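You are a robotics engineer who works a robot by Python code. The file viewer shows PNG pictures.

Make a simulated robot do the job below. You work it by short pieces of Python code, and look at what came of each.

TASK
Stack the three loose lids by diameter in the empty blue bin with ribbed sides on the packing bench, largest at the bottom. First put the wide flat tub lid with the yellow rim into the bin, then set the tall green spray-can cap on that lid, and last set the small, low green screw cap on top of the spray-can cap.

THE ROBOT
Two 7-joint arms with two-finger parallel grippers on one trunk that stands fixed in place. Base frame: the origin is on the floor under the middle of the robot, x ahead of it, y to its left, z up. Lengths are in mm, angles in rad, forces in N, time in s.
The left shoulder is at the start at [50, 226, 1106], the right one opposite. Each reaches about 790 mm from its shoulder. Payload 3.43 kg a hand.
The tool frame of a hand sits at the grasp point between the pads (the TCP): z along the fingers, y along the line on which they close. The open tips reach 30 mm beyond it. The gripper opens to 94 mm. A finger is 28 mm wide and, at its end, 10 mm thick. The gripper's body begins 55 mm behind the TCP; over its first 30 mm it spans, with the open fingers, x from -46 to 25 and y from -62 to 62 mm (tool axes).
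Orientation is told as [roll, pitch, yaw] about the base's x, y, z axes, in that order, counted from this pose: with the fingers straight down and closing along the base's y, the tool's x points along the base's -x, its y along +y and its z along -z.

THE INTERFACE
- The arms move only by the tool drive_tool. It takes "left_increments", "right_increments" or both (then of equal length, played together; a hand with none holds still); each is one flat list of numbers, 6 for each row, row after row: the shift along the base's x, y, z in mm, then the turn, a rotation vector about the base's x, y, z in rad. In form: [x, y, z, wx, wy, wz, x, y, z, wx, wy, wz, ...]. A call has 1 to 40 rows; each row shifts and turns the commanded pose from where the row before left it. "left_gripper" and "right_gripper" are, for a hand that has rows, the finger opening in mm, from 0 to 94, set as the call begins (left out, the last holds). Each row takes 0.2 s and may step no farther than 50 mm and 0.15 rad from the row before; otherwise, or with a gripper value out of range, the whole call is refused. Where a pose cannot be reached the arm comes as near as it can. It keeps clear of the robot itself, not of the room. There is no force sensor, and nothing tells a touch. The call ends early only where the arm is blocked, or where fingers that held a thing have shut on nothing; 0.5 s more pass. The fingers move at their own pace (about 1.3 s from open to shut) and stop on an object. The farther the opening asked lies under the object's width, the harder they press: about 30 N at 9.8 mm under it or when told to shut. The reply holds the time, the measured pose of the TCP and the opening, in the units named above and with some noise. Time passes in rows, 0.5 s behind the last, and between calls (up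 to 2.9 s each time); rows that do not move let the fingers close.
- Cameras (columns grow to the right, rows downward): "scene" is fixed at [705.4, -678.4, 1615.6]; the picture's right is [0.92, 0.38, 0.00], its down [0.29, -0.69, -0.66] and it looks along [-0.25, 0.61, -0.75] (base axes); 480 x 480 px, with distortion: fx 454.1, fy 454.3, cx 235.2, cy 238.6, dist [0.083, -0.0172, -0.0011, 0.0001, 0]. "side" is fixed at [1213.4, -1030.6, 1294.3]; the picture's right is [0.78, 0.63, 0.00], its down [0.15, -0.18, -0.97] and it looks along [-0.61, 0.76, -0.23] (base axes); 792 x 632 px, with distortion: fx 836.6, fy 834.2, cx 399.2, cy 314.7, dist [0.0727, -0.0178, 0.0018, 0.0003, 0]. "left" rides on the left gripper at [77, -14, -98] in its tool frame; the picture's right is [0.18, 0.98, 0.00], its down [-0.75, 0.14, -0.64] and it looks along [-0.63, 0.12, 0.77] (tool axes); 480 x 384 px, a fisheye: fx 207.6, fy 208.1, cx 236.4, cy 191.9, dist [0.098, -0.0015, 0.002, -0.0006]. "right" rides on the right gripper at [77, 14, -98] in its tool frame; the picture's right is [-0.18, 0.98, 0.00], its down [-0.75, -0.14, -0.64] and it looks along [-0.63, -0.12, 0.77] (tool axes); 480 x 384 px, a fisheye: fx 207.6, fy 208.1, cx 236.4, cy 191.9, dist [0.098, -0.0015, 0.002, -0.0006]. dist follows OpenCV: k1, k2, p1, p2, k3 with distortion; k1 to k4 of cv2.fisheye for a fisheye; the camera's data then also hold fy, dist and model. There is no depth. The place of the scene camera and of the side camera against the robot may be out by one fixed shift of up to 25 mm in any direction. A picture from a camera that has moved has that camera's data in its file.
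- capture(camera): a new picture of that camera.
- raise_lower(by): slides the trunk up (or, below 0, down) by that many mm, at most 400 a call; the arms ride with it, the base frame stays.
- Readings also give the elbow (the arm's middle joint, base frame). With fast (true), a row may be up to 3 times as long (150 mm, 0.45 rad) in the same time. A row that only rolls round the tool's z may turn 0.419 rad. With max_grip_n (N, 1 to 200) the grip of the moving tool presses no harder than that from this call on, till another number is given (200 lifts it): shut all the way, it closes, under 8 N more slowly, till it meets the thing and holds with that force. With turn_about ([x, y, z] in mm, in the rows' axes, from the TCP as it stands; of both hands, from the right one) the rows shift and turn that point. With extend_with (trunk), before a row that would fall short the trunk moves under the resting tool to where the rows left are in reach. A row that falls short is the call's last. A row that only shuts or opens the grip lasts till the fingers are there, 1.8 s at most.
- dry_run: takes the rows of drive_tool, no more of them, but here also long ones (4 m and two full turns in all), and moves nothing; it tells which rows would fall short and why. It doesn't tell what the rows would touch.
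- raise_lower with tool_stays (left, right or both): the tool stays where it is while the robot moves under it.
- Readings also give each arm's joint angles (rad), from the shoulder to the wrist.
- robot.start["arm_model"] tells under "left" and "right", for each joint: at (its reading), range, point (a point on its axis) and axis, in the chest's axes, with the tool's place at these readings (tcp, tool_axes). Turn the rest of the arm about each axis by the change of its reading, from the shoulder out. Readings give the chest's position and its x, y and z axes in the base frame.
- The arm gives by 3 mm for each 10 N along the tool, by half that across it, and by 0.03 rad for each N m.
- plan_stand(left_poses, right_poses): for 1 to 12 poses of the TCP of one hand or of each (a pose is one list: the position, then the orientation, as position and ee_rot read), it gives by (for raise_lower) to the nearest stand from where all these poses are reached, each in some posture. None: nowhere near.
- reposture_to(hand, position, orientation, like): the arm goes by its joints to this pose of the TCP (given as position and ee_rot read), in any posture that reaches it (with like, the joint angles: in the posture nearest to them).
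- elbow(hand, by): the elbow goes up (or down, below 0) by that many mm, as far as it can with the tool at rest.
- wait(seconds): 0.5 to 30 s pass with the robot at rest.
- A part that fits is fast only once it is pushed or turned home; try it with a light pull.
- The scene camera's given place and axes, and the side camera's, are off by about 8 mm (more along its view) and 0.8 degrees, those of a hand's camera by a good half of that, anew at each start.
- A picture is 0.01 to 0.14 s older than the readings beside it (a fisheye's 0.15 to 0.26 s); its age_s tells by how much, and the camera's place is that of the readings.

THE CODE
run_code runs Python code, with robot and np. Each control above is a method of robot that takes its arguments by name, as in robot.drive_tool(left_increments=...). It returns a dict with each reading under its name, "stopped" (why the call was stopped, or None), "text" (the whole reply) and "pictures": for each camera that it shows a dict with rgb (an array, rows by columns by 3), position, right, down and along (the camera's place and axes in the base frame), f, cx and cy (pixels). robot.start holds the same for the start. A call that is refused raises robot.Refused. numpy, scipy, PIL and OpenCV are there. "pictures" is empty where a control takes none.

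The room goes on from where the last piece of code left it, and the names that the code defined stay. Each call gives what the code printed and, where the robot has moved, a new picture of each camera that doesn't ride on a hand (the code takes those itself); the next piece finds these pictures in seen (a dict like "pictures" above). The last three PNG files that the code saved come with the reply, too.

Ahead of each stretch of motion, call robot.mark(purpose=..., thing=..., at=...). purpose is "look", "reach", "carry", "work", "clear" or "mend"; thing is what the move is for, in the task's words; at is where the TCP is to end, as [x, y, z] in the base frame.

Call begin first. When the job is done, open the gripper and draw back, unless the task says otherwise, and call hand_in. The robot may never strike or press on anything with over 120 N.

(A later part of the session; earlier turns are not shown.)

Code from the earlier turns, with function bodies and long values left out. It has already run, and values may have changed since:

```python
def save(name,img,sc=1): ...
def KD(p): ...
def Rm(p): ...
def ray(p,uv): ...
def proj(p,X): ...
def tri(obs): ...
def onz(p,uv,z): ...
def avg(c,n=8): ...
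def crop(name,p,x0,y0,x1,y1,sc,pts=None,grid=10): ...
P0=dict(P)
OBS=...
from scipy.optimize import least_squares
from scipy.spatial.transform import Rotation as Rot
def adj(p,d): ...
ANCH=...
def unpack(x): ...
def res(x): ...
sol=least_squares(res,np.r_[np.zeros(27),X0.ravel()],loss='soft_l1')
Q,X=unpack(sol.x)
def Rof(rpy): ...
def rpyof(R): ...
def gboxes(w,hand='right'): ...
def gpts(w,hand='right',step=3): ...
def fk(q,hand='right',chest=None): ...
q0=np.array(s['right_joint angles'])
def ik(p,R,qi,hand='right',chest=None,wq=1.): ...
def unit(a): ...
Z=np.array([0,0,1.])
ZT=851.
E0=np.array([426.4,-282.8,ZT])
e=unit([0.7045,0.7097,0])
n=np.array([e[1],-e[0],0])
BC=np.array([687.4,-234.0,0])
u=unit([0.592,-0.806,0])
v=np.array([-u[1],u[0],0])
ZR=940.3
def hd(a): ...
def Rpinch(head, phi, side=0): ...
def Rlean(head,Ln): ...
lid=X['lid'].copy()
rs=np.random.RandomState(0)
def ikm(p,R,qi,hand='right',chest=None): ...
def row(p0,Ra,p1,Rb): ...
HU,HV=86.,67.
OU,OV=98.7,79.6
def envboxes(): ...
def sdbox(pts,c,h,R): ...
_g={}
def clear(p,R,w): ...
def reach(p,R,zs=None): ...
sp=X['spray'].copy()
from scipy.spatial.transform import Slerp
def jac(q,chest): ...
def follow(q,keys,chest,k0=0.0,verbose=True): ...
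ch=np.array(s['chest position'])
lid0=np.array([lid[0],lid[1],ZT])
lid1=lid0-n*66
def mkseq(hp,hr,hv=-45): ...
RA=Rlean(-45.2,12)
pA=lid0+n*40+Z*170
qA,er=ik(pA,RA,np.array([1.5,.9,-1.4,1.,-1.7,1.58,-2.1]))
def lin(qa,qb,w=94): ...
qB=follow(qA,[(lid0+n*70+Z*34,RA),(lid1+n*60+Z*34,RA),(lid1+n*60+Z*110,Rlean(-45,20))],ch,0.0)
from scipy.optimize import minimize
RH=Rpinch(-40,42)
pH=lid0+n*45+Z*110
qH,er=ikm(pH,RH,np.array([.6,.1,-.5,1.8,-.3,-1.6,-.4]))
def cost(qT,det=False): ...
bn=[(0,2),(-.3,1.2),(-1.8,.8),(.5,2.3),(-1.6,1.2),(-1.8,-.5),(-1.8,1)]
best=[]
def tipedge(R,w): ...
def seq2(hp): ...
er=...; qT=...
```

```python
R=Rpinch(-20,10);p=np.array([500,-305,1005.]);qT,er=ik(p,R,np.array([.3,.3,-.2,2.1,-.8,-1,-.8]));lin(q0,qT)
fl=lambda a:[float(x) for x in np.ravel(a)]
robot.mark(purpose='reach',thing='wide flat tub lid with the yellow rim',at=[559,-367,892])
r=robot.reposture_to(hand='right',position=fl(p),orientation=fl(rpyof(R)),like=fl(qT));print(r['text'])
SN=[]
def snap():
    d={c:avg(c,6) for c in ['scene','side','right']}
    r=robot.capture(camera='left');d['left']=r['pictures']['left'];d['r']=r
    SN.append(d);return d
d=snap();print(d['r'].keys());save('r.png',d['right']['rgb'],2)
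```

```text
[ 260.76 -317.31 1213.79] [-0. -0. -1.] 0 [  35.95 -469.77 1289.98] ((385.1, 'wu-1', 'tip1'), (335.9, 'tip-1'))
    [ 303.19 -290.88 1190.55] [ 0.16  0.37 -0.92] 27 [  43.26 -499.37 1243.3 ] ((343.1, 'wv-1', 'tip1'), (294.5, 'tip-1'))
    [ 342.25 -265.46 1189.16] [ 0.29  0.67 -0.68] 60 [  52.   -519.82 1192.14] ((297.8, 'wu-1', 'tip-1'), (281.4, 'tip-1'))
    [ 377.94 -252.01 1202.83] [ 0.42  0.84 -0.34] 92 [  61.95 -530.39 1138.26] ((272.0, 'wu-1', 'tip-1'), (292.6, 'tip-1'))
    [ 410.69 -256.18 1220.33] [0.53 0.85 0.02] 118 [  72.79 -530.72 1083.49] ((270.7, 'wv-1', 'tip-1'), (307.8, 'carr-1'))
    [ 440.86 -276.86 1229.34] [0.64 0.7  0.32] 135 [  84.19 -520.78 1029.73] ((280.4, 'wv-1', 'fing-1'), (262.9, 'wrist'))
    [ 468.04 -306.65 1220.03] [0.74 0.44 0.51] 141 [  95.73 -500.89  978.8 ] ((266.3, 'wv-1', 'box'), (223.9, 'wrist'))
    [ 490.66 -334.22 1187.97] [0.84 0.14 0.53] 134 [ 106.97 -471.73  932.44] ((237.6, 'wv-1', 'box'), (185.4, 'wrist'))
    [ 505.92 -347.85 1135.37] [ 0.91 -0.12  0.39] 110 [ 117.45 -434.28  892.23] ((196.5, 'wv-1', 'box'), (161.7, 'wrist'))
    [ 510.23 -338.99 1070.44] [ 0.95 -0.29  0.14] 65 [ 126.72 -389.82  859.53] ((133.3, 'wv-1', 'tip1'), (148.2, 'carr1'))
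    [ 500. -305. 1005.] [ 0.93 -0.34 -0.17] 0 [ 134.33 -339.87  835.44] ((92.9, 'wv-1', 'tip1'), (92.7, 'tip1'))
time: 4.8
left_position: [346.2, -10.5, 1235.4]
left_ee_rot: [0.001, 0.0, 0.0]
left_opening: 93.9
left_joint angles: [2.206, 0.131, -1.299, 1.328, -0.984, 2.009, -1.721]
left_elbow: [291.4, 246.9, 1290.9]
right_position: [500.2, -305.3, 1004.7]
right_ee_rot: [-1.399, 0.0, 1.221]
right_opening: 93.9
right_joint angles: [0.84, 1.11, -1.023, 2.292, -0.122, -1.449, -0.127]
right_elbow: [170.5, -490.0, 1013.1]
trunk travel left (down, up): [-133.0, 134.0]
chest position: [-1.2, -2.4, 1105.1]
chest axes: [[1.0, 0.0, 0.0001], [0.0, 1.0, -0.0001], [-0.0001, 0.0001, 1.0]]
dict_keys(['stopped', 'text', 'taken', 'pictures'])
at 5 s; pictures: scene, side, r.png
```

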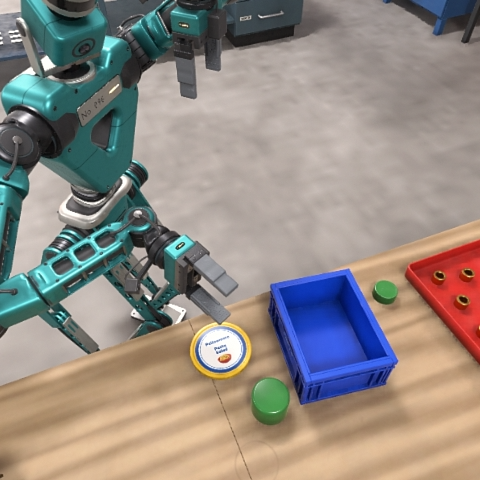

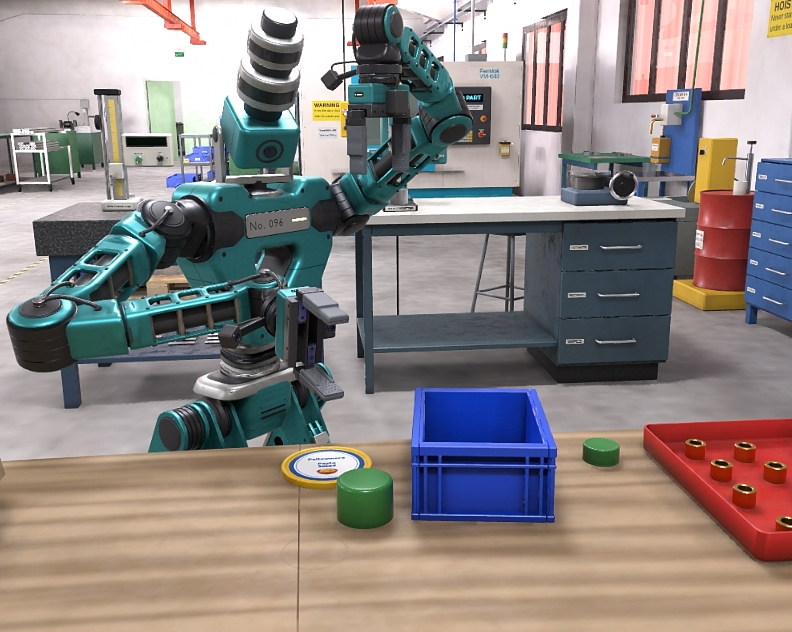

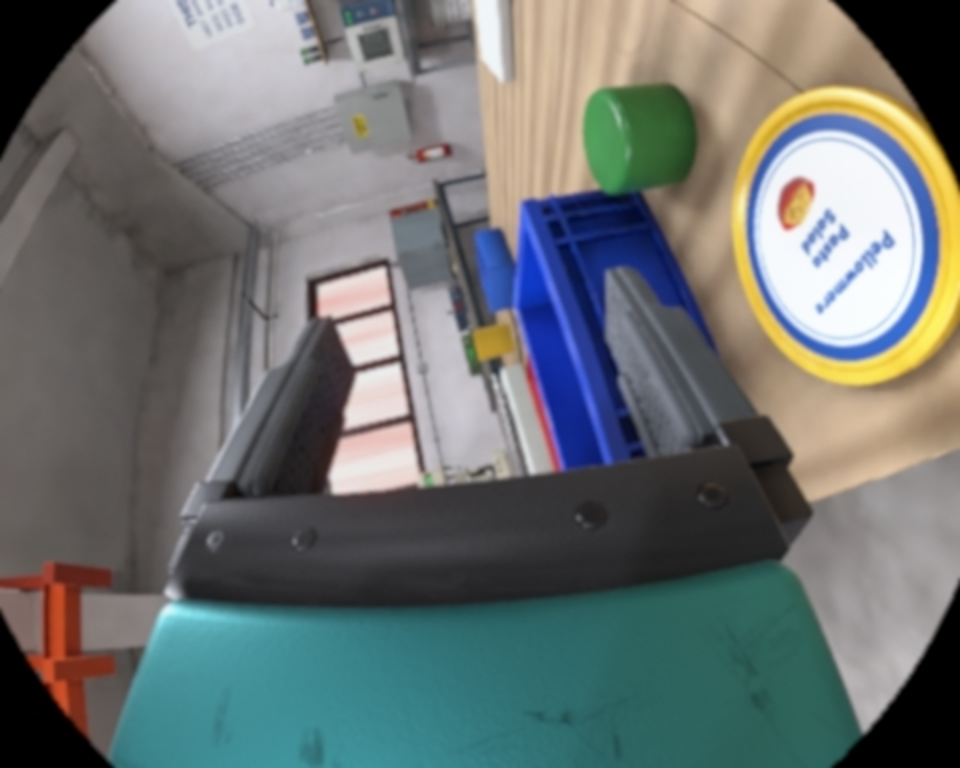

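```python
cur=dict(p=np.array([500,-305,1005.]),R=Rpinch(-20,10),r=r)
def dry(keys):
    rows=[];p,R=cur['p'],cur['R']
    for p1,R1 in keys: rows+=row(p,R,p1,R1);p,R=p1,R1
    return robot.dry_run(right_increments=fl(rows))['text']
for hp in (-30,-20,-10): print(hp,dry(seq2(hp)))
follow(np.array(r['right_joint angles']),seq2(-20),ch,0.0)
def camdelta(c):
    return Q[c]['position']-P0[c]['position'],Rm(Q[c])@Rm(P0[c]).T
def cal(d):
    o={}
    for c in ['scene','side','left']: o[c]=dict(Q[c]);o[c]['rgb']=d[c]['rgb']
    Ra=Rm(P0['right']);dt=Ra.T@(Q['right']['position']-P0['right']['position']);dR=Ra.T@Rm(Q['right'])
    p=dict(d['right']);Rb=Rm(p);p['position']=p['position']+Rb@dt;p['right'],p['down'],p['along']=(Rb@dR).T;o['right']=p
    return o
def circ(c,rad,z,m=60):
    a=np.linspace(0,2*np.pi,m,endpoint=False);return np.c_[c[0]+rad*np.cos(a),c[1]+rad*np.sin(a),np.full(m,z)]
def rect(hu,hv,z,m=25):
    c=[BC+u*a*hu+v*b*hv+Z*z for a,b in [(-1,-1),(-1,1),(1,1),(1,-1),(-1,-1)]]
    return np.concatenate([np.linspace(c[i],c[i+1],m) for i in range(4)])
C=cal(d)
mp=np.array(r['right_position']);mR=Rof(r['right_ee_rot'])
W=np.r_[gpts(94,step=5)[0]@mR.T+mp,circ(lid,58.4,858),circ(sp,31.8,851),circ(sp,30,894),rect(OU,OV,ZR),rect(HU,HV,ZR),rect(OU,OV,ZT),E0+np.outer(np.arange(-100,400,8),e)]
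crop('a.png',C['right'],240,0,480,270,4,proj(C['right'],W))
crop('b.png',C['side'],260,280,380,410,8,proj(C['side'],W))
crop('c.png',C['scene'],150,230,270,340,8,proj(C['scene'],W))
```

```text
-30 every row is in reach
-20 every row is in reach
-10 right hand would fall short: row 5, 8 (row 5: joint 4 at its end (1 is at the shoulder); short by 7.0 mm and 0.035 rad; another posture of the arm reaches the last pose; with extend_with the robot looks for a place from which the rows are in reach)
[ 0.94  0.89 -0.94  1.77  0.39 -1.58 -0.24] 0.0 [ 220.57 -453.99  995.18]
[ 0.9   0.89 -0.95  1.75  0.36 -1.54 -0.21] 0.0 [ 217.07 -452.79  987.58]
[ 0.85  0.87 -0.98  1.99  0.32 -1.74 -0.08] 0.0 [ 213.27 -449.58  976.66]
[ 0.88  0.87 -0.96  2.    0.34 -1.77 -0.1 ] 0.0 [ 217.05 -450.05  982.47]
[ 0.66  1.01 -1.28  2.48 -0.32 -1.74  0.01] 0.0 [ 162.78 -475.26  969.08]
[ 0.49  0.91 -1.53  2.26 -1.   -1.78  0.19] 0.0 [ 144.34 -456.24  927.95]
[ 0.54  0.93 -1.49  2.19 -0.91 -1.69  0.23] 0.0 [ 152.19 -459.73  937.1 ]
[ 0.71  0.94 -1.26  2.48 -0.47 -1.87 -0.07] 0.0 [ 180.51 -462.16  962.09]
[ 1.33  0.25 -0.83  1.2   0.21 -1.72 -0.32] 0.0 [ 341.63 -289.37 1048.53]
[ 1.16  0.29 -0.83  1.13  0.22 -1.52 -0.26] 0.0 [ 325.81 -299.44 1000.95]
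[ 1.23  0.21 -0.62  0.74  0.55 -1.48 -0.44] 0.0 [ 336.16 -281.17 1019.68]
[ 1.41  0.2  -0.61  0.7   0.57 -1.63 -0.47] 0.0 [ 348.01 -276.03 1075.06]
at 5 s; pictures: scene, side, a.png, b.png, c.png
```

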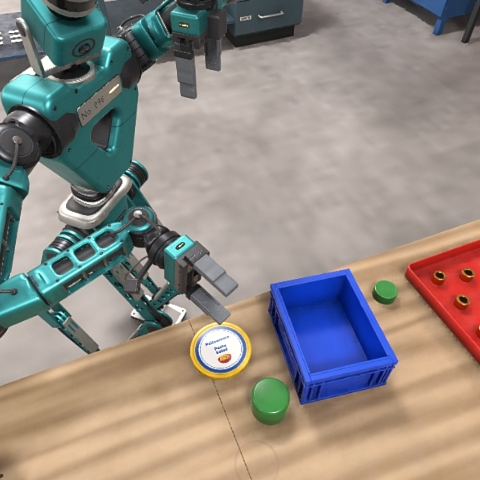

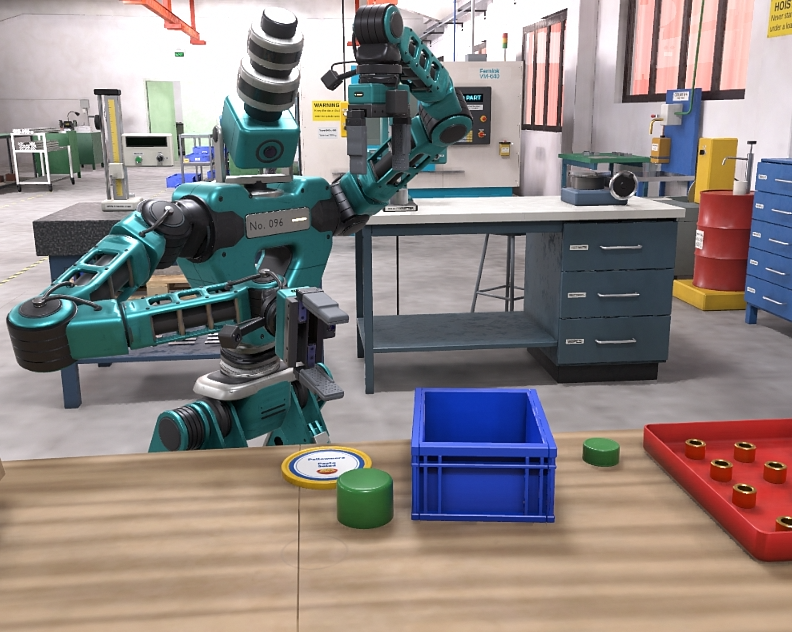

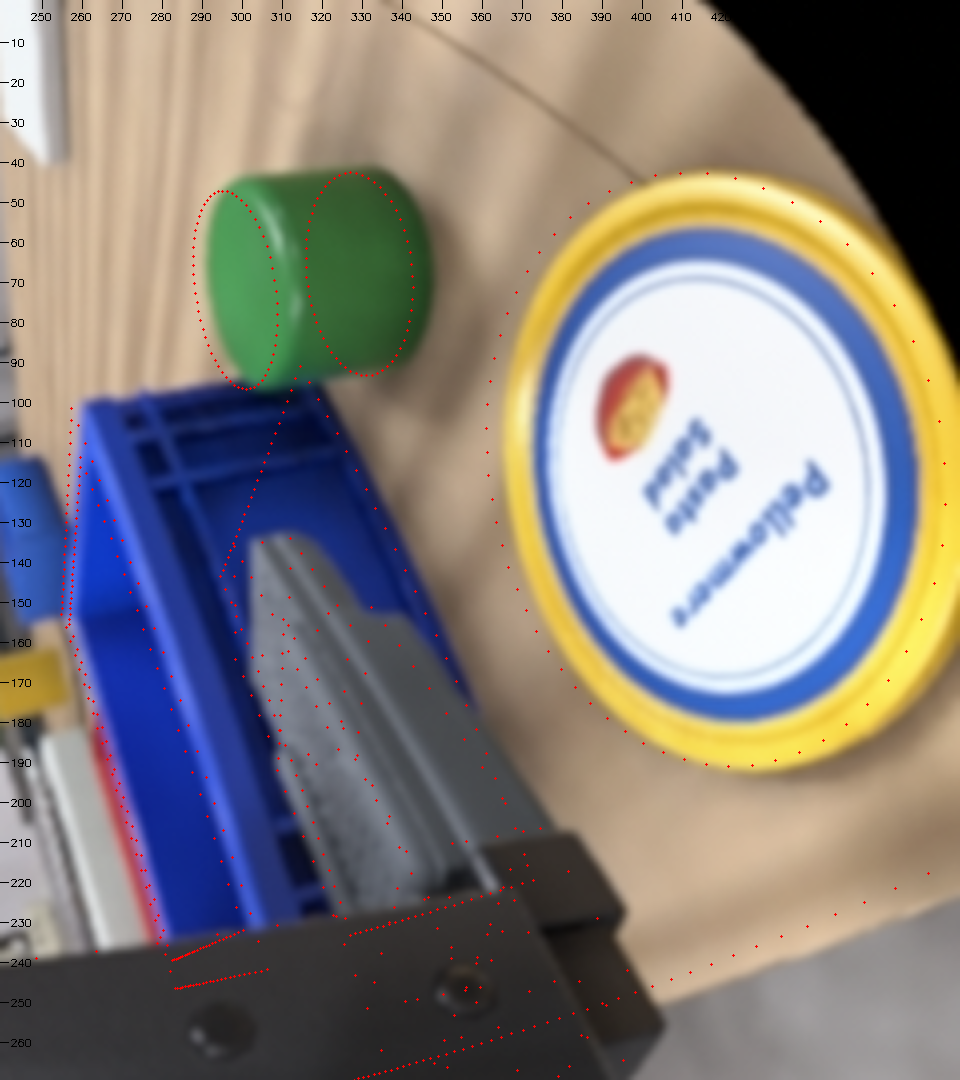

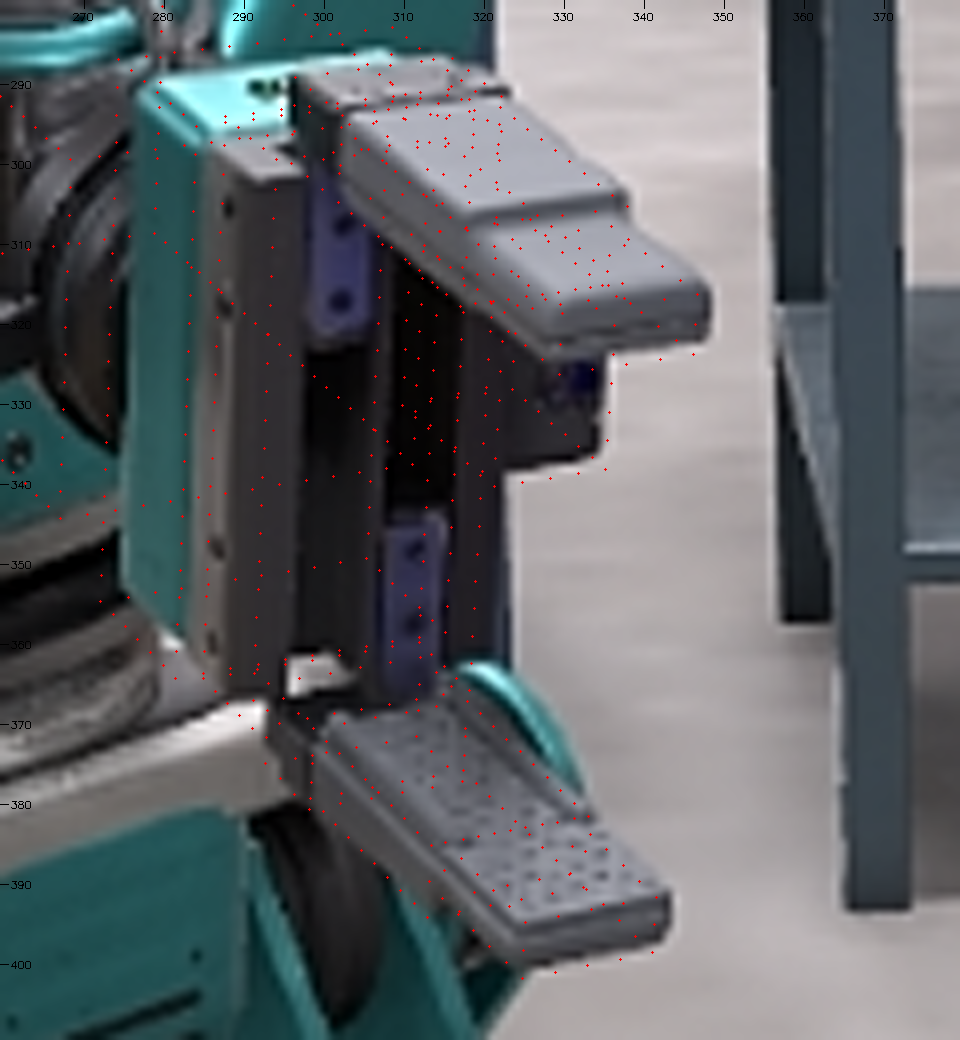

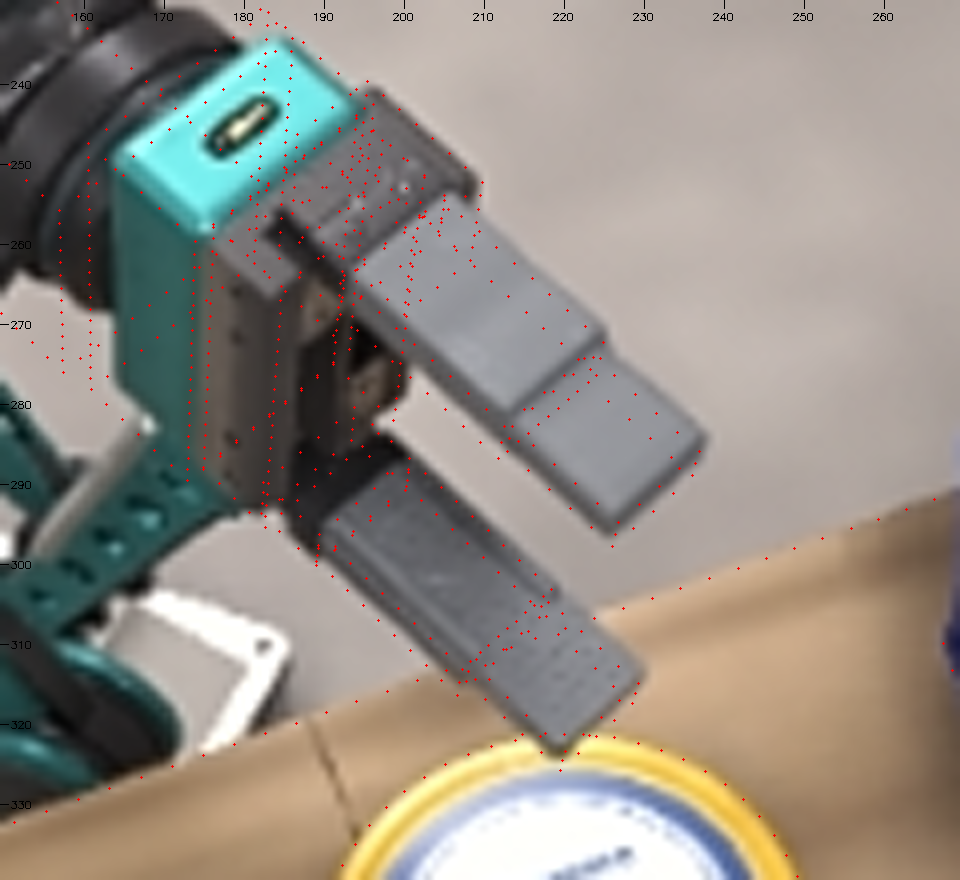

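```python
from scipy.interpolate import CubicSpline, PchipInterpolator
from scipy.spatial.transform import RotationSpline
def path(keys,vmax=28,wmax=0.11,minrows=3,p0=None,Ra=None):
    ps=np.array([cur['p'] if p0 is None else p0]+[k[0] for k in keys]);Rs=Rot.from_matrix([cur['R'] if Ra is None else Ra]+[k[1] for k in keys])
    seg=np.maximum(np.linalg.norm(np.diff(ps,axis=0),axis=1)/vmax,(Rs[1:]*Rs[:-1].inv()).magnitude()/wmax)
    T=np.r_[0,np.cumsum(seg)];f=PchipInterpolator(T,ps);g=RotationSpline(T,Rs) if len(T)>2 else Slerp(T,Rs)
    N=max(minrows,int(np.ceil(T[-1]))+2)
    while True:
        w=np.minimum(1,np.minimum(np.arange(N)+.6,np.arange(N)[::-1]+.5)/2.5);t=np.minimum(np.cumsum(w)/w.sum()*T[-1],T[-1])
        out=[(f(x),g(x).as_matrix()) for x in t];rows=[];p,R=ps[0],Rs[0].as_matrix()
        for p1,R1 in out: rows.append(row(p,R,p1,R1));p,R=p1,R1
        rows=np.array(rows)
        if np.linalg.norm(rows[:,:3],axis=1).max()<48 and np.linalg.norm(rows[:,3:],axis=1).max()<.145:return out,rows
        N+=1
def check(keys,w,**k):
    out,rows=path(keys,**k);cs=[clear(p,R,w) for p,R in out]
    print(len(rows),'rows; bin',min(c[0] for c in cs),'bench',min(c[1] for c in cs),robot.dry_run(right_increments=fl(rows))['text'])
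def go(keys,grip=None,force=None,**k):
    out,rows=path(keys,**k)
    t=robot.dry_run(right_increments=fl(rows))['text']
    assert 'every row' in t,t
    kw={}
    if grip is not None:kw['right_gripper']=grip
    if force is not None:kw['max_grip_n']=force
    r=robot.drive_tool(right_increments=fl(rows),**kw)
    cur.update(p=np.array(keys[-1][0],float),R=keys[-1][1],r=r);report(r);return r
def report(r):
    print('stopped',r['stopped'],'pos',r['right_position'],'err',np.array(r['right_position'])-cur['p'],'rot err mrad',1000*Rot.from_matrix(Rof(r['right_ee_rot'])@cur['R'].T).as_rotvec(),'open',r['right_opening'],'q',r['right_joint angles'],'elbow',r['right_elbow'],'chest',r['chest position'])
RH=Rpinch(-40,42);hh=hd(-40)
k=[(lid0+hh*71+Z*16-tipedge(RH,0),RH)]
check(k,0,vmax=16,wmax=.07)
r=go(k,grip=0,vmax=16,wmax=.07)
d=snap();C=cal(d)
def meas(): return np.array(cur['r']['right_position']),Rof(cur['r']['right_ee_rot'])
mp,mR=meas()
g,nm=gpts(0,step=3)
W=np.r_[g[np.char.startswith(nm,'tip')]@mR.T+mp,circ(lid,58.4,858),circ(sp,31.8,851),circ(sp,30,894)]
crop('a.png',C['right'],130,0,430,260,4,proj(C['right'],W))
crop('b.png',C['side'],270,400,400,510,8,proj(C['side'],W))
crop('c.png',C['scene'],180,310,300,420,8,proj(C['scene'],W))
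```

```text
12 rows; bin (62.9, 'wv-1', 'box') bench (16.0, 'tip1') every row is in reach
stopped None pos [555.4, -355.8, 893.7] err [ 0.41 -0.02 -0.81] rot err mrad [ 4.07  0.18 -3.66] open 0.2 q [0.888, 0.869, -0.932, 1.778, 0.346, -1.58, -0.202] elbow [216.8, -446.1, 983.7] chest [-1.1, -2.4, 1105.1]
at 7 s; pictures: scene, side, a.png, b.png, c.png
```

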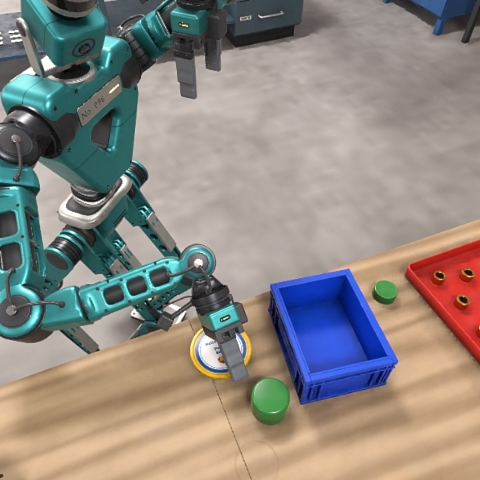

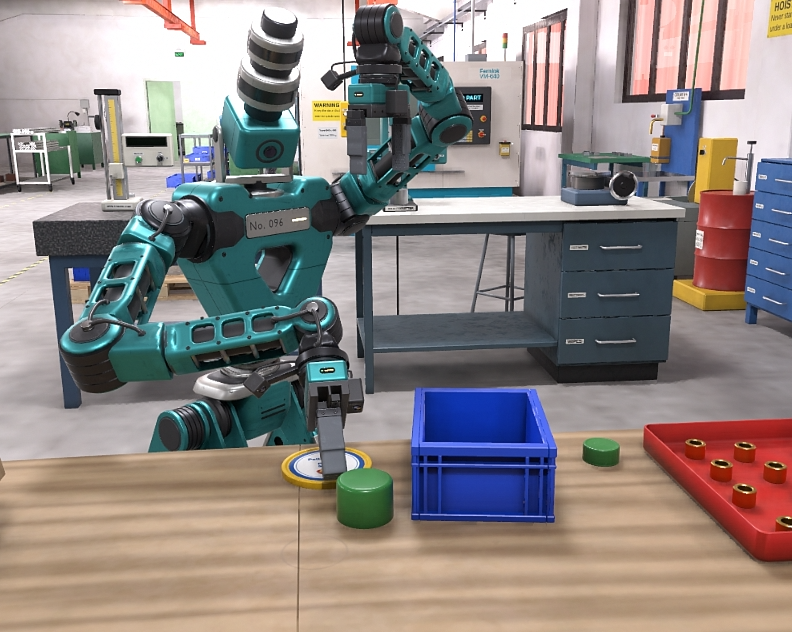

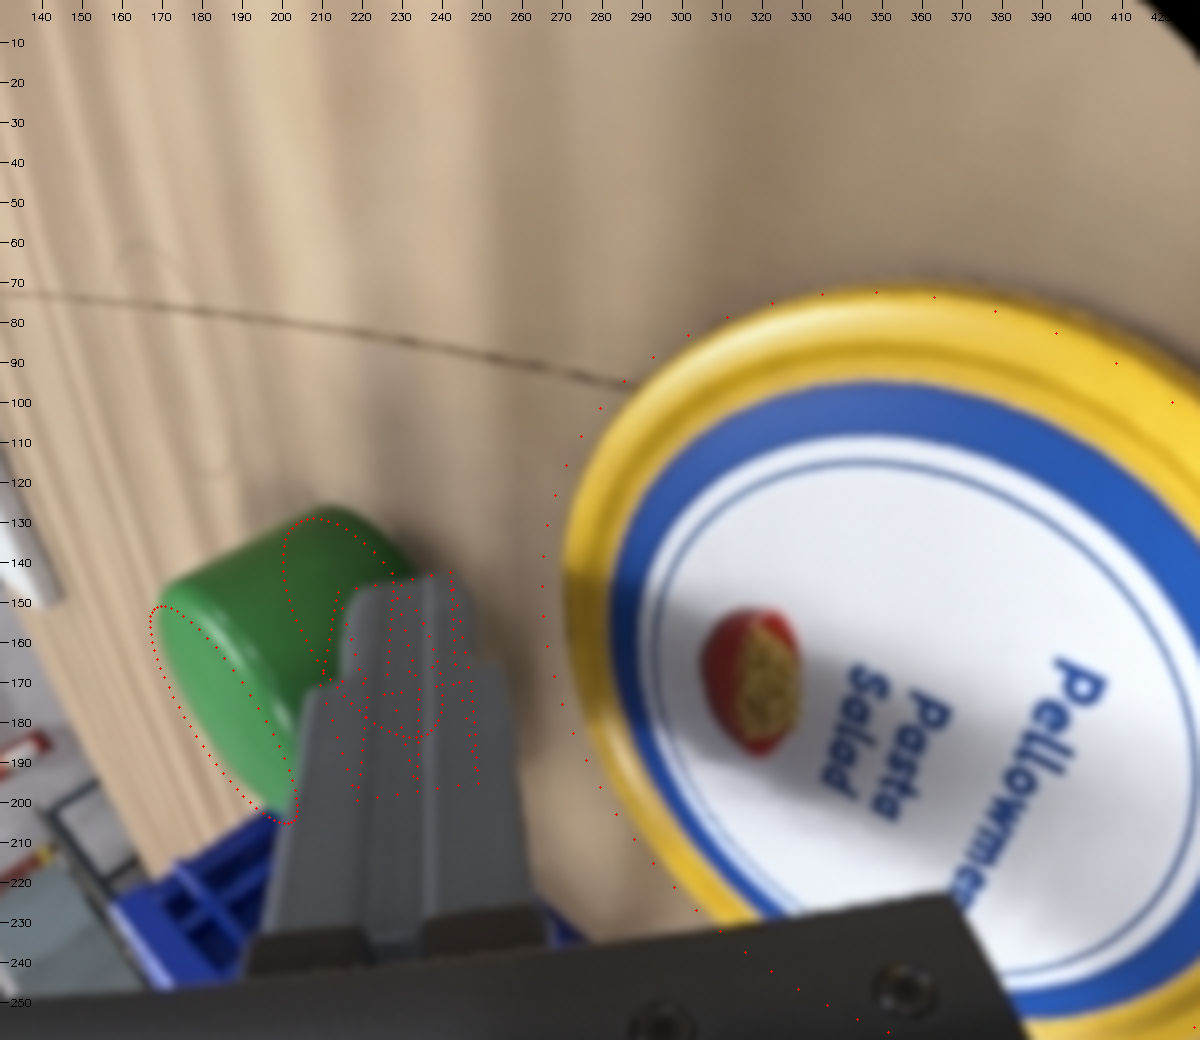

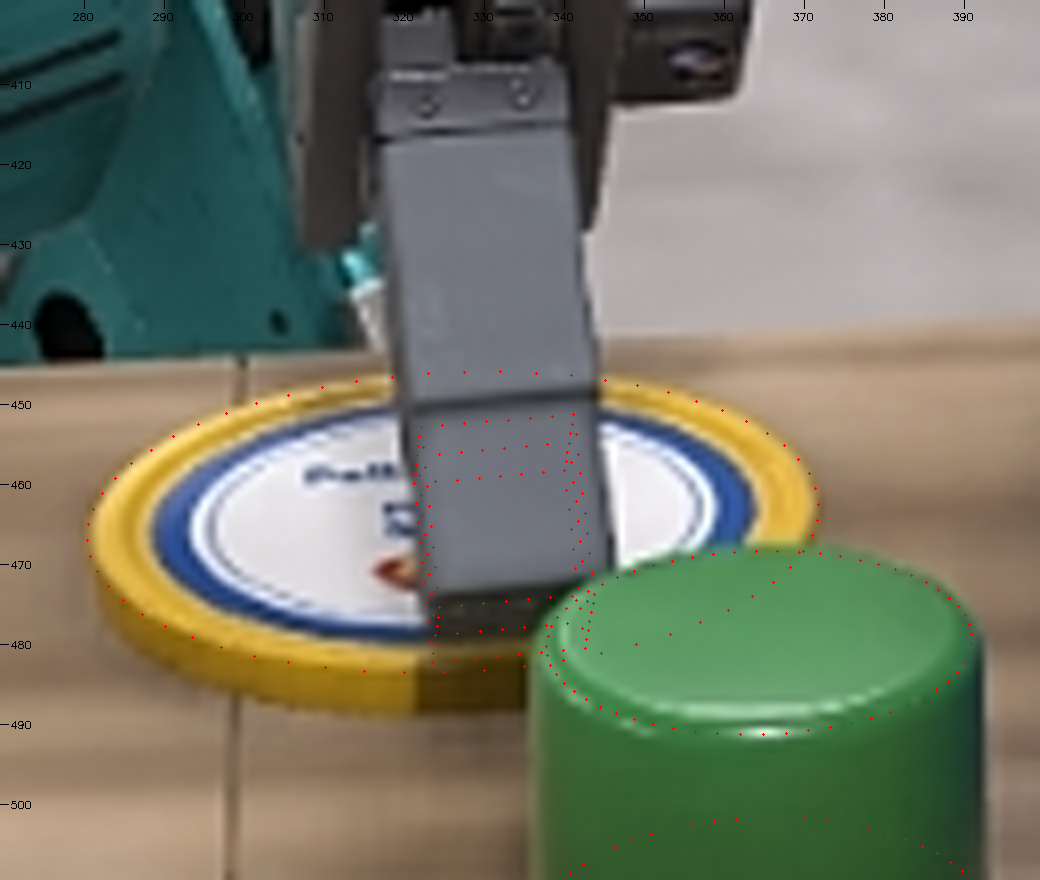

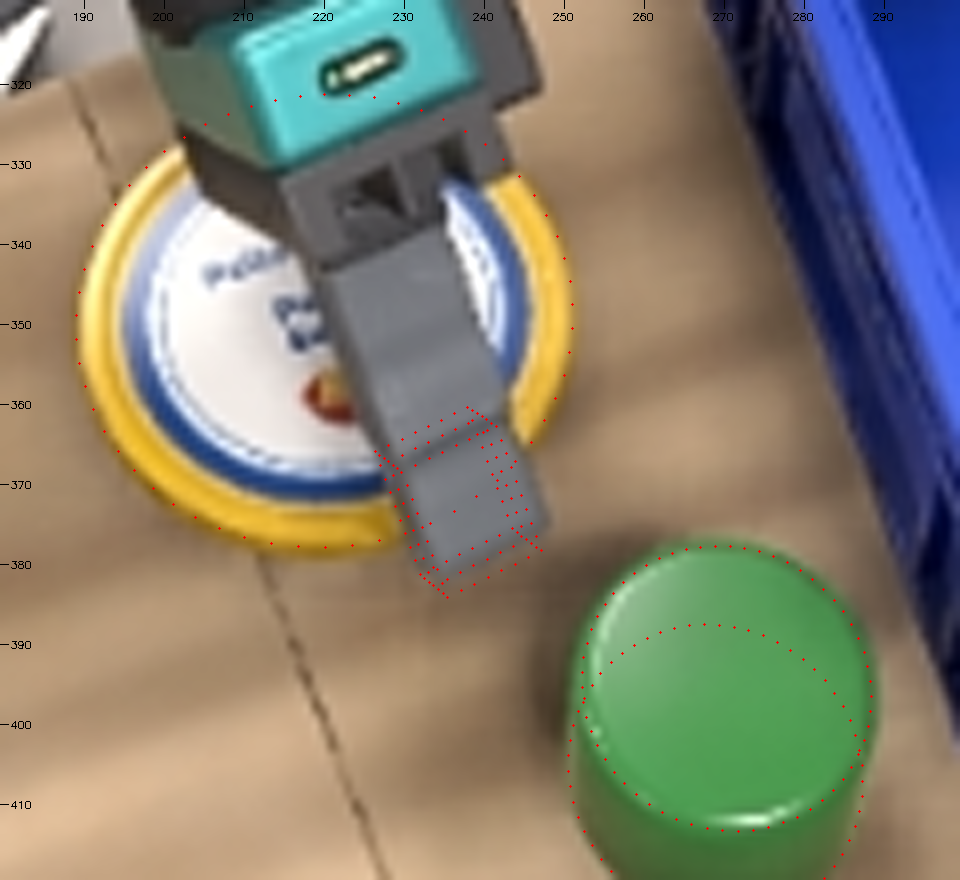

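```python
from scipy.ndimage import map_coordinates, gaussian_filter1d
SN[0]['pose']=(np.array([500.2,-305.3,1004.7]),Rof([-1.399,0,1.221]));SN[1]['pose']=meas()
def samp(img,uv): return np.stack([map_coordinates(img[...,i].astype(float),[uv[:,1],uv[:,0]],order=1,mode='nearest') for i in range(3)],1)
def ringpts(p,c,R=np.eye(3),m=48):
    out=[]
    for a in np.linspace(0,2*np.pi,m,endpoint=False):
        rr=np.linspace(40,58,90);uv=proj(p,c+np.outer(rr,R@[np.cos(a),np.sin(a),0]))
        H,Wd=p['rgb'].shape[:2]
        if uv.min()<1 or uv[:,0].max()>Wd-2 or uv[:,1].max()>H-2:continue
        col=samp(p['rgb'],uv);b=(col[:,2]-col[:,0]);i=b.argmax();j=i+b[i:].argmin()
        if b[i]<35 or b[j]>-45:continue
        th=(b[i]+b[j])/2;k=i+np.argmax(b[i:]<th);out.append(uv[k-1]+(uv[k]-uv[k-1])*(b[k-1]-th)/(b[k-1]-b[k]))
    return np.array(out)
VW={'scene':P0['scene'],'side':P0['side'],'left':P0['left'],'right':P0['right'],'r0':SN[0]['right'],'r1':SN[1]['right']}
CV={'scene':Q['scene'],'side':Q['side'],'right':Q['right'],'r0':cal(SN[0])['right'],'r1':cal(SN[1])['right']}
RING={k:ringpts(p,lid-[0,0,2 if k[0]=='r' and k!='right' else 0]) for k,p in CV.items()};RING={k:x for k,x in RING.items() if len(x)>8};print({k:len(x) for k,x in RING.items()})
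OBS['D']['r0']=(261,99.7);OBS['D0']['r0']=(319.5,94.5);OBS['D']['r1']=(158,224.5)
OBS['spray']['r0']=(302,70.5)
OBS['logo']=dict(scene=(224.2,357.8),side=(326.8,470.5),right=(245.7,182),r0=(397.7,100.8),r1=(317,169))
def tp(i,x): return SN[i]['pose'][0]+SN[i]['pose'][1]@np.array(x,float)
ANCH2=ANCH[1:]+[(tp(0,[0,-52,30]),dict(side=(338,319.8))),(tp(0,[0,52,30]),dict(side=(333.9,396))),(tp(0,[0,-56.5,30]),dict(scene=(231.7,289.4))),(tp(0,[0,47,30]),dict(scene=(224.8,317.8))),
(tp(1,[0,0,30]),dict(side=(334.7,475.5))),(tp(1,[0,-9.5,30]),dict(scene=(241.3,377.7)))]
TA=[([13,0,30],(231.5,144.5)),([14,0,-44],(228.5,229.5))]
def views(x):
    sh=x[24:27];V={}
    for i,c in enumerate(['scene','side','left']):
        dd=x[6*i:6*i+6].copy();dd[3:]/=1000
        if i<2:dd[:3]+=sh
        V[c]=adj(P0[c],dd)
    for k,p in VW.items():
        if k[0]=='r':V[k]=mount(p,x)
    return V
def mount(p,x): R=Rm(p);return adj(p,np.r_[R@x[18:21],R@x[21:24]/1000])
keys=list(OBS)
def res(x,det=False):
    V=views(x);rad=x[27];X=dict(zip(keys,x[28:].reshape(-1,3)));r={}
    for k in keys:
        for c,uv in OBS[k].items(): r[k+c]=(proj(V[c],X[k])[0]-uv)/(0.7 if c[0]=='s' else 1.)
    for i,(Xa,o) in enumerate(ANCH2):
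        for c,uv in o.items(): r['an%d'%i+c]=(proj(V[c],Xa)[0]-uv)/0.6
    for i,(xa,uv) in enumerate(TA): r['ta%d'%i]=(proj(V['r1'],tp(1,xa))[0]-uv)/[.8,2]
    for c,uv in RING.items():
        Wp=onz(V[c],uv,X['lid'][2])-X['lid'];Wp=Wp/np.linalg.norm(Wp,axis=1,keepdims=True)
        a=proj(V[c],X['lid']+Wp*rad);t=proj(V[c],X['lid']+Wp*rad+np.cross(Z,Wp))-a;t/=np.linalg.norm(t,axis=1,keepdims=True)
        r['ring'+c]=((a-uv)[:,0]*t[:,1]-(a-uv)[:,1]*t[:,0])/1.2
    for i in range(4):
        sc=1 if i<2 else .55
        r['pr%d'%i]=np.r_[x[6*i:6*i+3]/(6*sc),x[6*i+3:6*i+6]/(10*sc)]
    r['sh']=x[24:27]/13
    r['pl']=np.array([(X[a][2]-X['A'][2])/.5 for a in 'BCD']+[(X[a][2]-X['D0'][2])/.7 for a in ['A0','C0','seam']]+[(X['logo'][2]-X['lid'][2])/.2])
    return r if det else np.concatenate(list(r.values()))
X['logo']=X['lid']+n*15
sol2=least_squares(res,np.r_[sol.x[:18],np.zeros(6),sol.x[24:27],49,np.ravel([X[k] for k in keys])],loss='soft_l1')
xs=sol2.x;print(sol2.cost,xs[:27].reshape(-1,3),xs[27]);X2=dict(zip(keys,xs[28:].reshape(-1,3)))
for k in X2:print(k,X2[k],X2[k]-X[k])
for k,x in res(xs,True).items():
    if np.abs(x).max()>1.2:print(k,x)
```

```text
{'scene': 40, 'side': 40, 'right': 42, 'r0': 48, 'r1': 40}
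31.210754737781148 [[ -2.08  -3.85  12.83]
 [  6.52   6.28   3.83]
 [  2.4    1.01  -4.79]
 [ -5.56   1.85  -5.17]
 [ -0.21  -3.38   0.38]
 [ -4.43   2.48  -0.18]
 [ -0.7   -2.46   2.41]
 [ -3.21   4.38  -6.86]
 [  1.24 -18.09  10.03]] 48.88317042793575
lid [ 513.21 -322.02  856.17] [ 0.66 -1.85 -1.14]
spray [ 633.93 -385.77  892.5 ] [ 0.93 -2.31 -2.16]
small [775.24 -74.88 870.38] [ 1.53 -0.63 -2.8 ]
A [ 565.47 -202.67  938.  ] [ 0.39 -0.74 -2.4 ]
B [ 694.09 -107.6   938.1 ] [ 1.28 -0.32 -2.41]
C [ 811.38 -267.36  937.94] [ 1.89 -1.56 -2.4 ]
D [ 683.48 -363.68  937.79] [ 1.28 -2.42 -2.34]
A0 [ 565.51 -202.91  848.71] [ 0.16 -1.37 -3.1 ]
D0 [ 683.31 -361.74  848.69] [ 0.43 -0.85 -3.1 ]
C0 [ 811.99 -267.1   848.75] [ 1.59 -1.53 -3.01]
seam [ 425.37 -283.73  848.59] [-0.5  -1.05 -2.53]
logo [ 528.1  -337.94  856.18] [ 4.9  -7.2  -1.13]
Dr1 [-0.11  2.36]
D0left [ 1.18 -1.25]
D0r0 [-1.15 -3.43]
seamleft [-3.92  1.86]
seamright [ 2.01 -0.51]
an4side [-0.37 -1.48]
an8scene [0.18 2.91]
pr0 [-0.35 -0.64  2.14  0.65  0.63  0.38]
pr3 [-0.21 -0.75  0.73 -0.58  0.8  -1.25]
sh [ 0.1  -1.39  0.77]
at 7 s; pictures: none, as the robot has not moved
```

```python
V=views(xs);X=X2
def cal(d):
    o={}
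    for c in ['scene','side']: o[c]=dict(V[c]);o[c]['rgb']=d[c]['rgb']
    o['left']=adj(d['left'],np.r_[xs[12:15],xs[15:18]/1000]);o['right']=mount(d['right'],xs);return o
ZT=848.6;ZR=938.
ep=np.r_[onz(V['scene'],[(188.5,319),(266,291.8),(338,267),(160,328.5)],ZT),onz(V['side'],[(270,445.2),(299.7,444),(405,438.8),(560,431.5),(638,428.7)],ZT)]
E0=ep.mean(0);e=np.linalg.svd(ep-E0)[2][0];e*=np.sign(e[0]);e[2]=0;n=np.array([e[1],-e[0],0]);print(e,(ep-E0)@n,(onz(V['r0'],[(406,250),(478,224)],ZT)-E0)@n)
lid=X['lid'].copy();sp=X['spray'].copy();sm=X['small'].copy()
lid0=np.array([lid[0],lid[1],ZT]);dc=(lid0-E0)@n;print('dc',dc)
lid1=lid0-hh*(dc-22)/(hh@n)
a=cur['p']-Z*15.3
b=lid1+hh*64-tipedge(RH,0);b[2]=a[2]
print(cur['p'],a,b)
robot.mark(purpose='work',thing='wide flat tub lid with the yellow rim',at=fl(b))
k=[(a-hh*1.5,RH),(a-hh*12,RH),(b,RH)]
check(k,0,vmax=7)
r=go(k,vmax=7)
d=snap();C=cal(d);mp,mR=meas()
W=np.r_[circ(lid1,58.4,856),E0+np.outer(np.arange(-300,400,5),e)]
crop('a.png',C['right'],130,0,480,300,3,proj(C['right'],W))
crop('c.png',C['scene'],140,260,300,420,6,proj(C['scene'],W))
```

```text
[0.71 0.71 0.  ] [ 0.9   0.5   0.55 -0.21 -0.91  0.19 -0.05 -1.32  0.35] [-1.15 -1.42]
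dc 89.72259236937998
[ 554.99 -355.78  894.51] [ 554.99 -355.78  879.21] [ 498.22 -309.44  879.21]
15 rows; bin (62.6, 'wv-1', 'box') bench (3.1, 'tip1') every row is in reach
stopped None pos [499.3, -308.6, 882.6] err [1.08 0.84 3.39] rot err mrad [-4.42 -8.36 -3.67] open 0.2 q [0.815, 0.873, -0.988, 2.011, 0.279, -1.742, -0.051] elbow [207.4, -448.7, 968.3] chest [-1.4, -2.3, 1105.5]
at 11 s; pictures: scene, side, a.png, c.png
```

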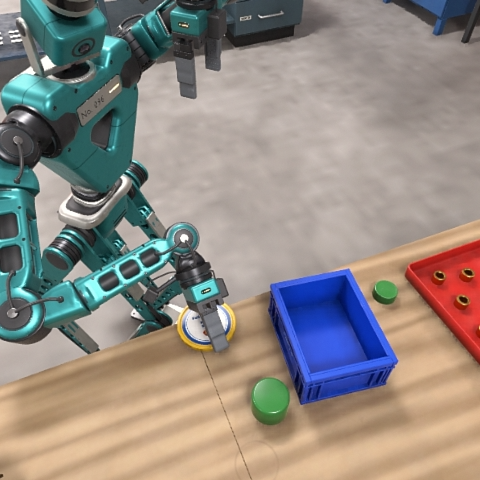

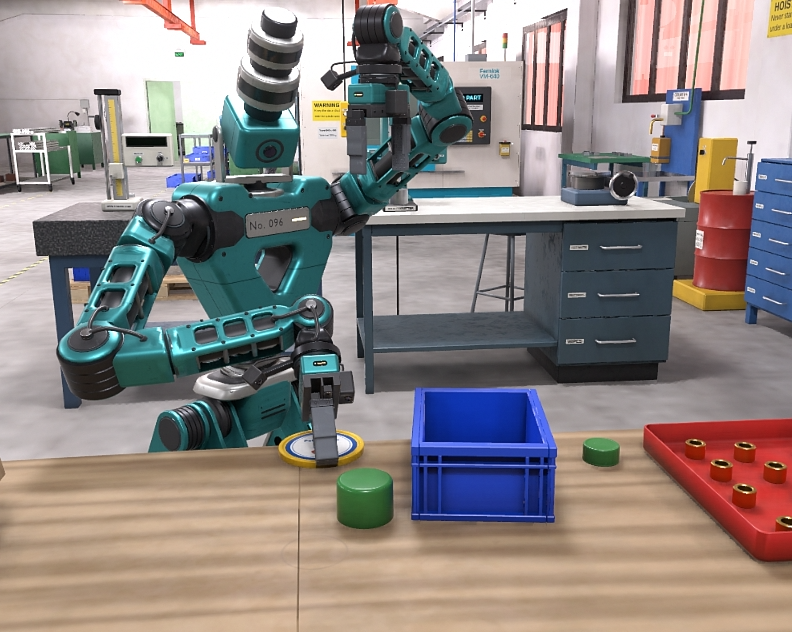

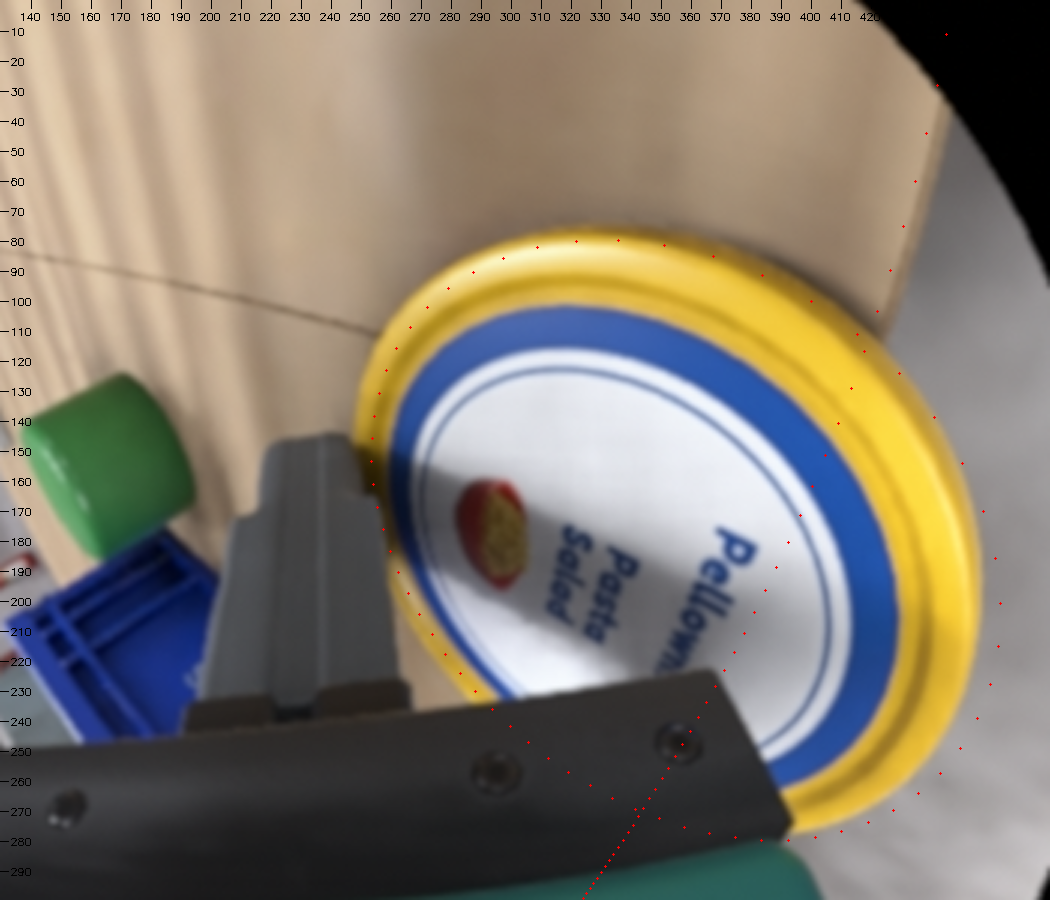

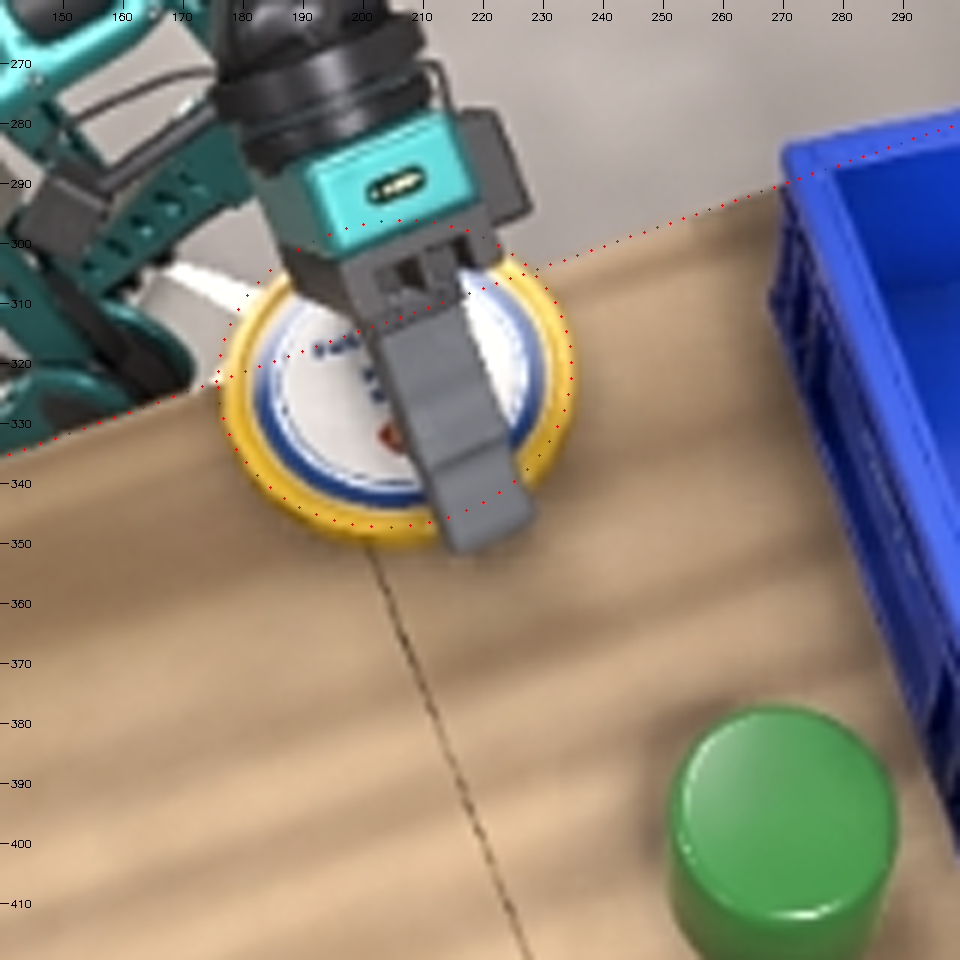

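```python
def fitring(C,c0,R=np.eye(3),cams=('scene','side','right'),free=False):
    x=np.zeros(5)
    for it in range(3):
        Rx=lambda x:R@Rot.from_rotvec([x[3]/50,x[4]/50,0]).as_matrix()
        pts={c:ringpts(C[c],c0+R@x[:3],Rx(x)) for c in cams};pts={c:p for c,p in pts.items() if len(p)>4}
        def f(x):
            cc=c0+R@x[:3];nn=Rx(x)[:,2];o=[]
            for c,uv in pts.items():
                dd=ray(C[c],uv);Wp=C[c]['position']+dd*(((cc-C[c]['position'])@nn)/(dd@nn))[:,None]-cc;Wp/=np.linalg.norm(Wp,axis=1,keepdims=True)
                a=proj(C[c],cc+Wp*xs[27]);t=proj(C[c],cc+Wp*xs[27]+np.cross(nn,Wp))-a;t/=np.linalg.norm(t,axis=1,keepdims=True)
                o+=list((a-uv)[:,0]*t[:,1]-(a-uv)[:,1]*t[:,0])
            return np.r_[o,x[2:]*(0.05 if free else 30)]
        so=least_squares(f,x,loss='soft_l1');x=so.x
    print({c:len(p) for c,p in pts.items()},'rms',np.sqrt(np.mean(so.fun**2)).round(2))
    return c0+R@x[:3],Rx(x)[:,2]
for cams in [('scene','side'),('right',),('scene','side','right')]:
    lc,nn=fitring(C,lid1+Z*7.6+n*2,cams=cams);print(lc,nn,(lc-E0)@n)
print(fitring(C,lc,free=True))
print('edge in hand cam',(onz(C['right'],[(425.5,112),(447,40)],ZT)-E0)@n)
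BC=np.mean([X[k] for k in 'ABCD'],0);BC[2]=0;u=unit((X['C']+X['D']-X['A']-X['B'])*[1,1,0]);v=np.cross(Z,u);print(BC,u)
RP=Rpinch(-30,0);hp=hd(-30)
cpt=lc-hd(-39)*58.5;cpt[2]=ZT+4.3
pPinch=cpt+hp*(21-30)
pPre=cpt+hp*(-10-30)
k=[(cur['p']+Z*18+hh*1,RH),(cpt+hp*15+Z*58,Rpinch(-34,24)),(cpt-hp*38+Z*30,Rpinch(-30,6)),(pPre,RP)]
check(k,36,vmax=18,wmax=.08)
def cyl_clear(p,R,w,c,rad,z0,z1):
    clear(p,R,w);Wd=_g[w][0]@R.T+p;a=np.hypot(Wd[:,0]-c[0],Wd[:,1]-c[1])-rad;b=np.maximum(z0-Wd[:,2],Wd[:,2]-z1)
    return (np.hypot(np.maximum(a,0),np.maximum(b,0))+np.minimum(np.maximum(a,b),0)).min()
for w in (0,36):print(np.array([cyl_clear(p,R,w,lc,58.5,ZT,ZT+8.5) for p,R in path(k,vmax=18,wmax=.08)[0]]))
print(clear(pPinch,RP,36))
```

```text
{'scene': 26, 'side': 31} rms 0.13
[ 464.08 -281.09  856.2 ] [ 0. -0.  1.] 26.02815817933909
{'right': 34} rms 0.66
[ 463.59 -280.98  856.21] [-0.  0.  1.] 25.607710675785874
{'scene': 26, 'side': 31, 'right': 34} rms 0.44
[ 463.63 -280.97  856.21] [-0.  0.  1.] 25.625013858016914
{'scene': 26, 'side': 31, 'right': 34} rms 0.35
(array([ 463.55, -281.01,  856.64]), array([-0., -0.,  1.]))
edge in hand cam [-2.02 -2.24]
[ 688.6  -235.33    0.  ] [ 0.59 -0.81 -0.  ]
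14 rows; bin (81.0, 'wv-1', 'box') bench (-5.1, 'tip1') every row is in reach
[ 2.28 11.98 17.43 22.22 26.28 29.62 32.19 32.45 28.75 22.25 16.18  9.3
  9.24  9.28]
[-3.85 -1.74  3.82  8.06 11.4  13.97 15.83 15.51 11.37  6.68  9.86  9.66
 13.64 16.55]
((130.8, 'wu-1', 'tip-1'), (9.3, 'tip1'))
at 11 s; pictures: scene, side
```

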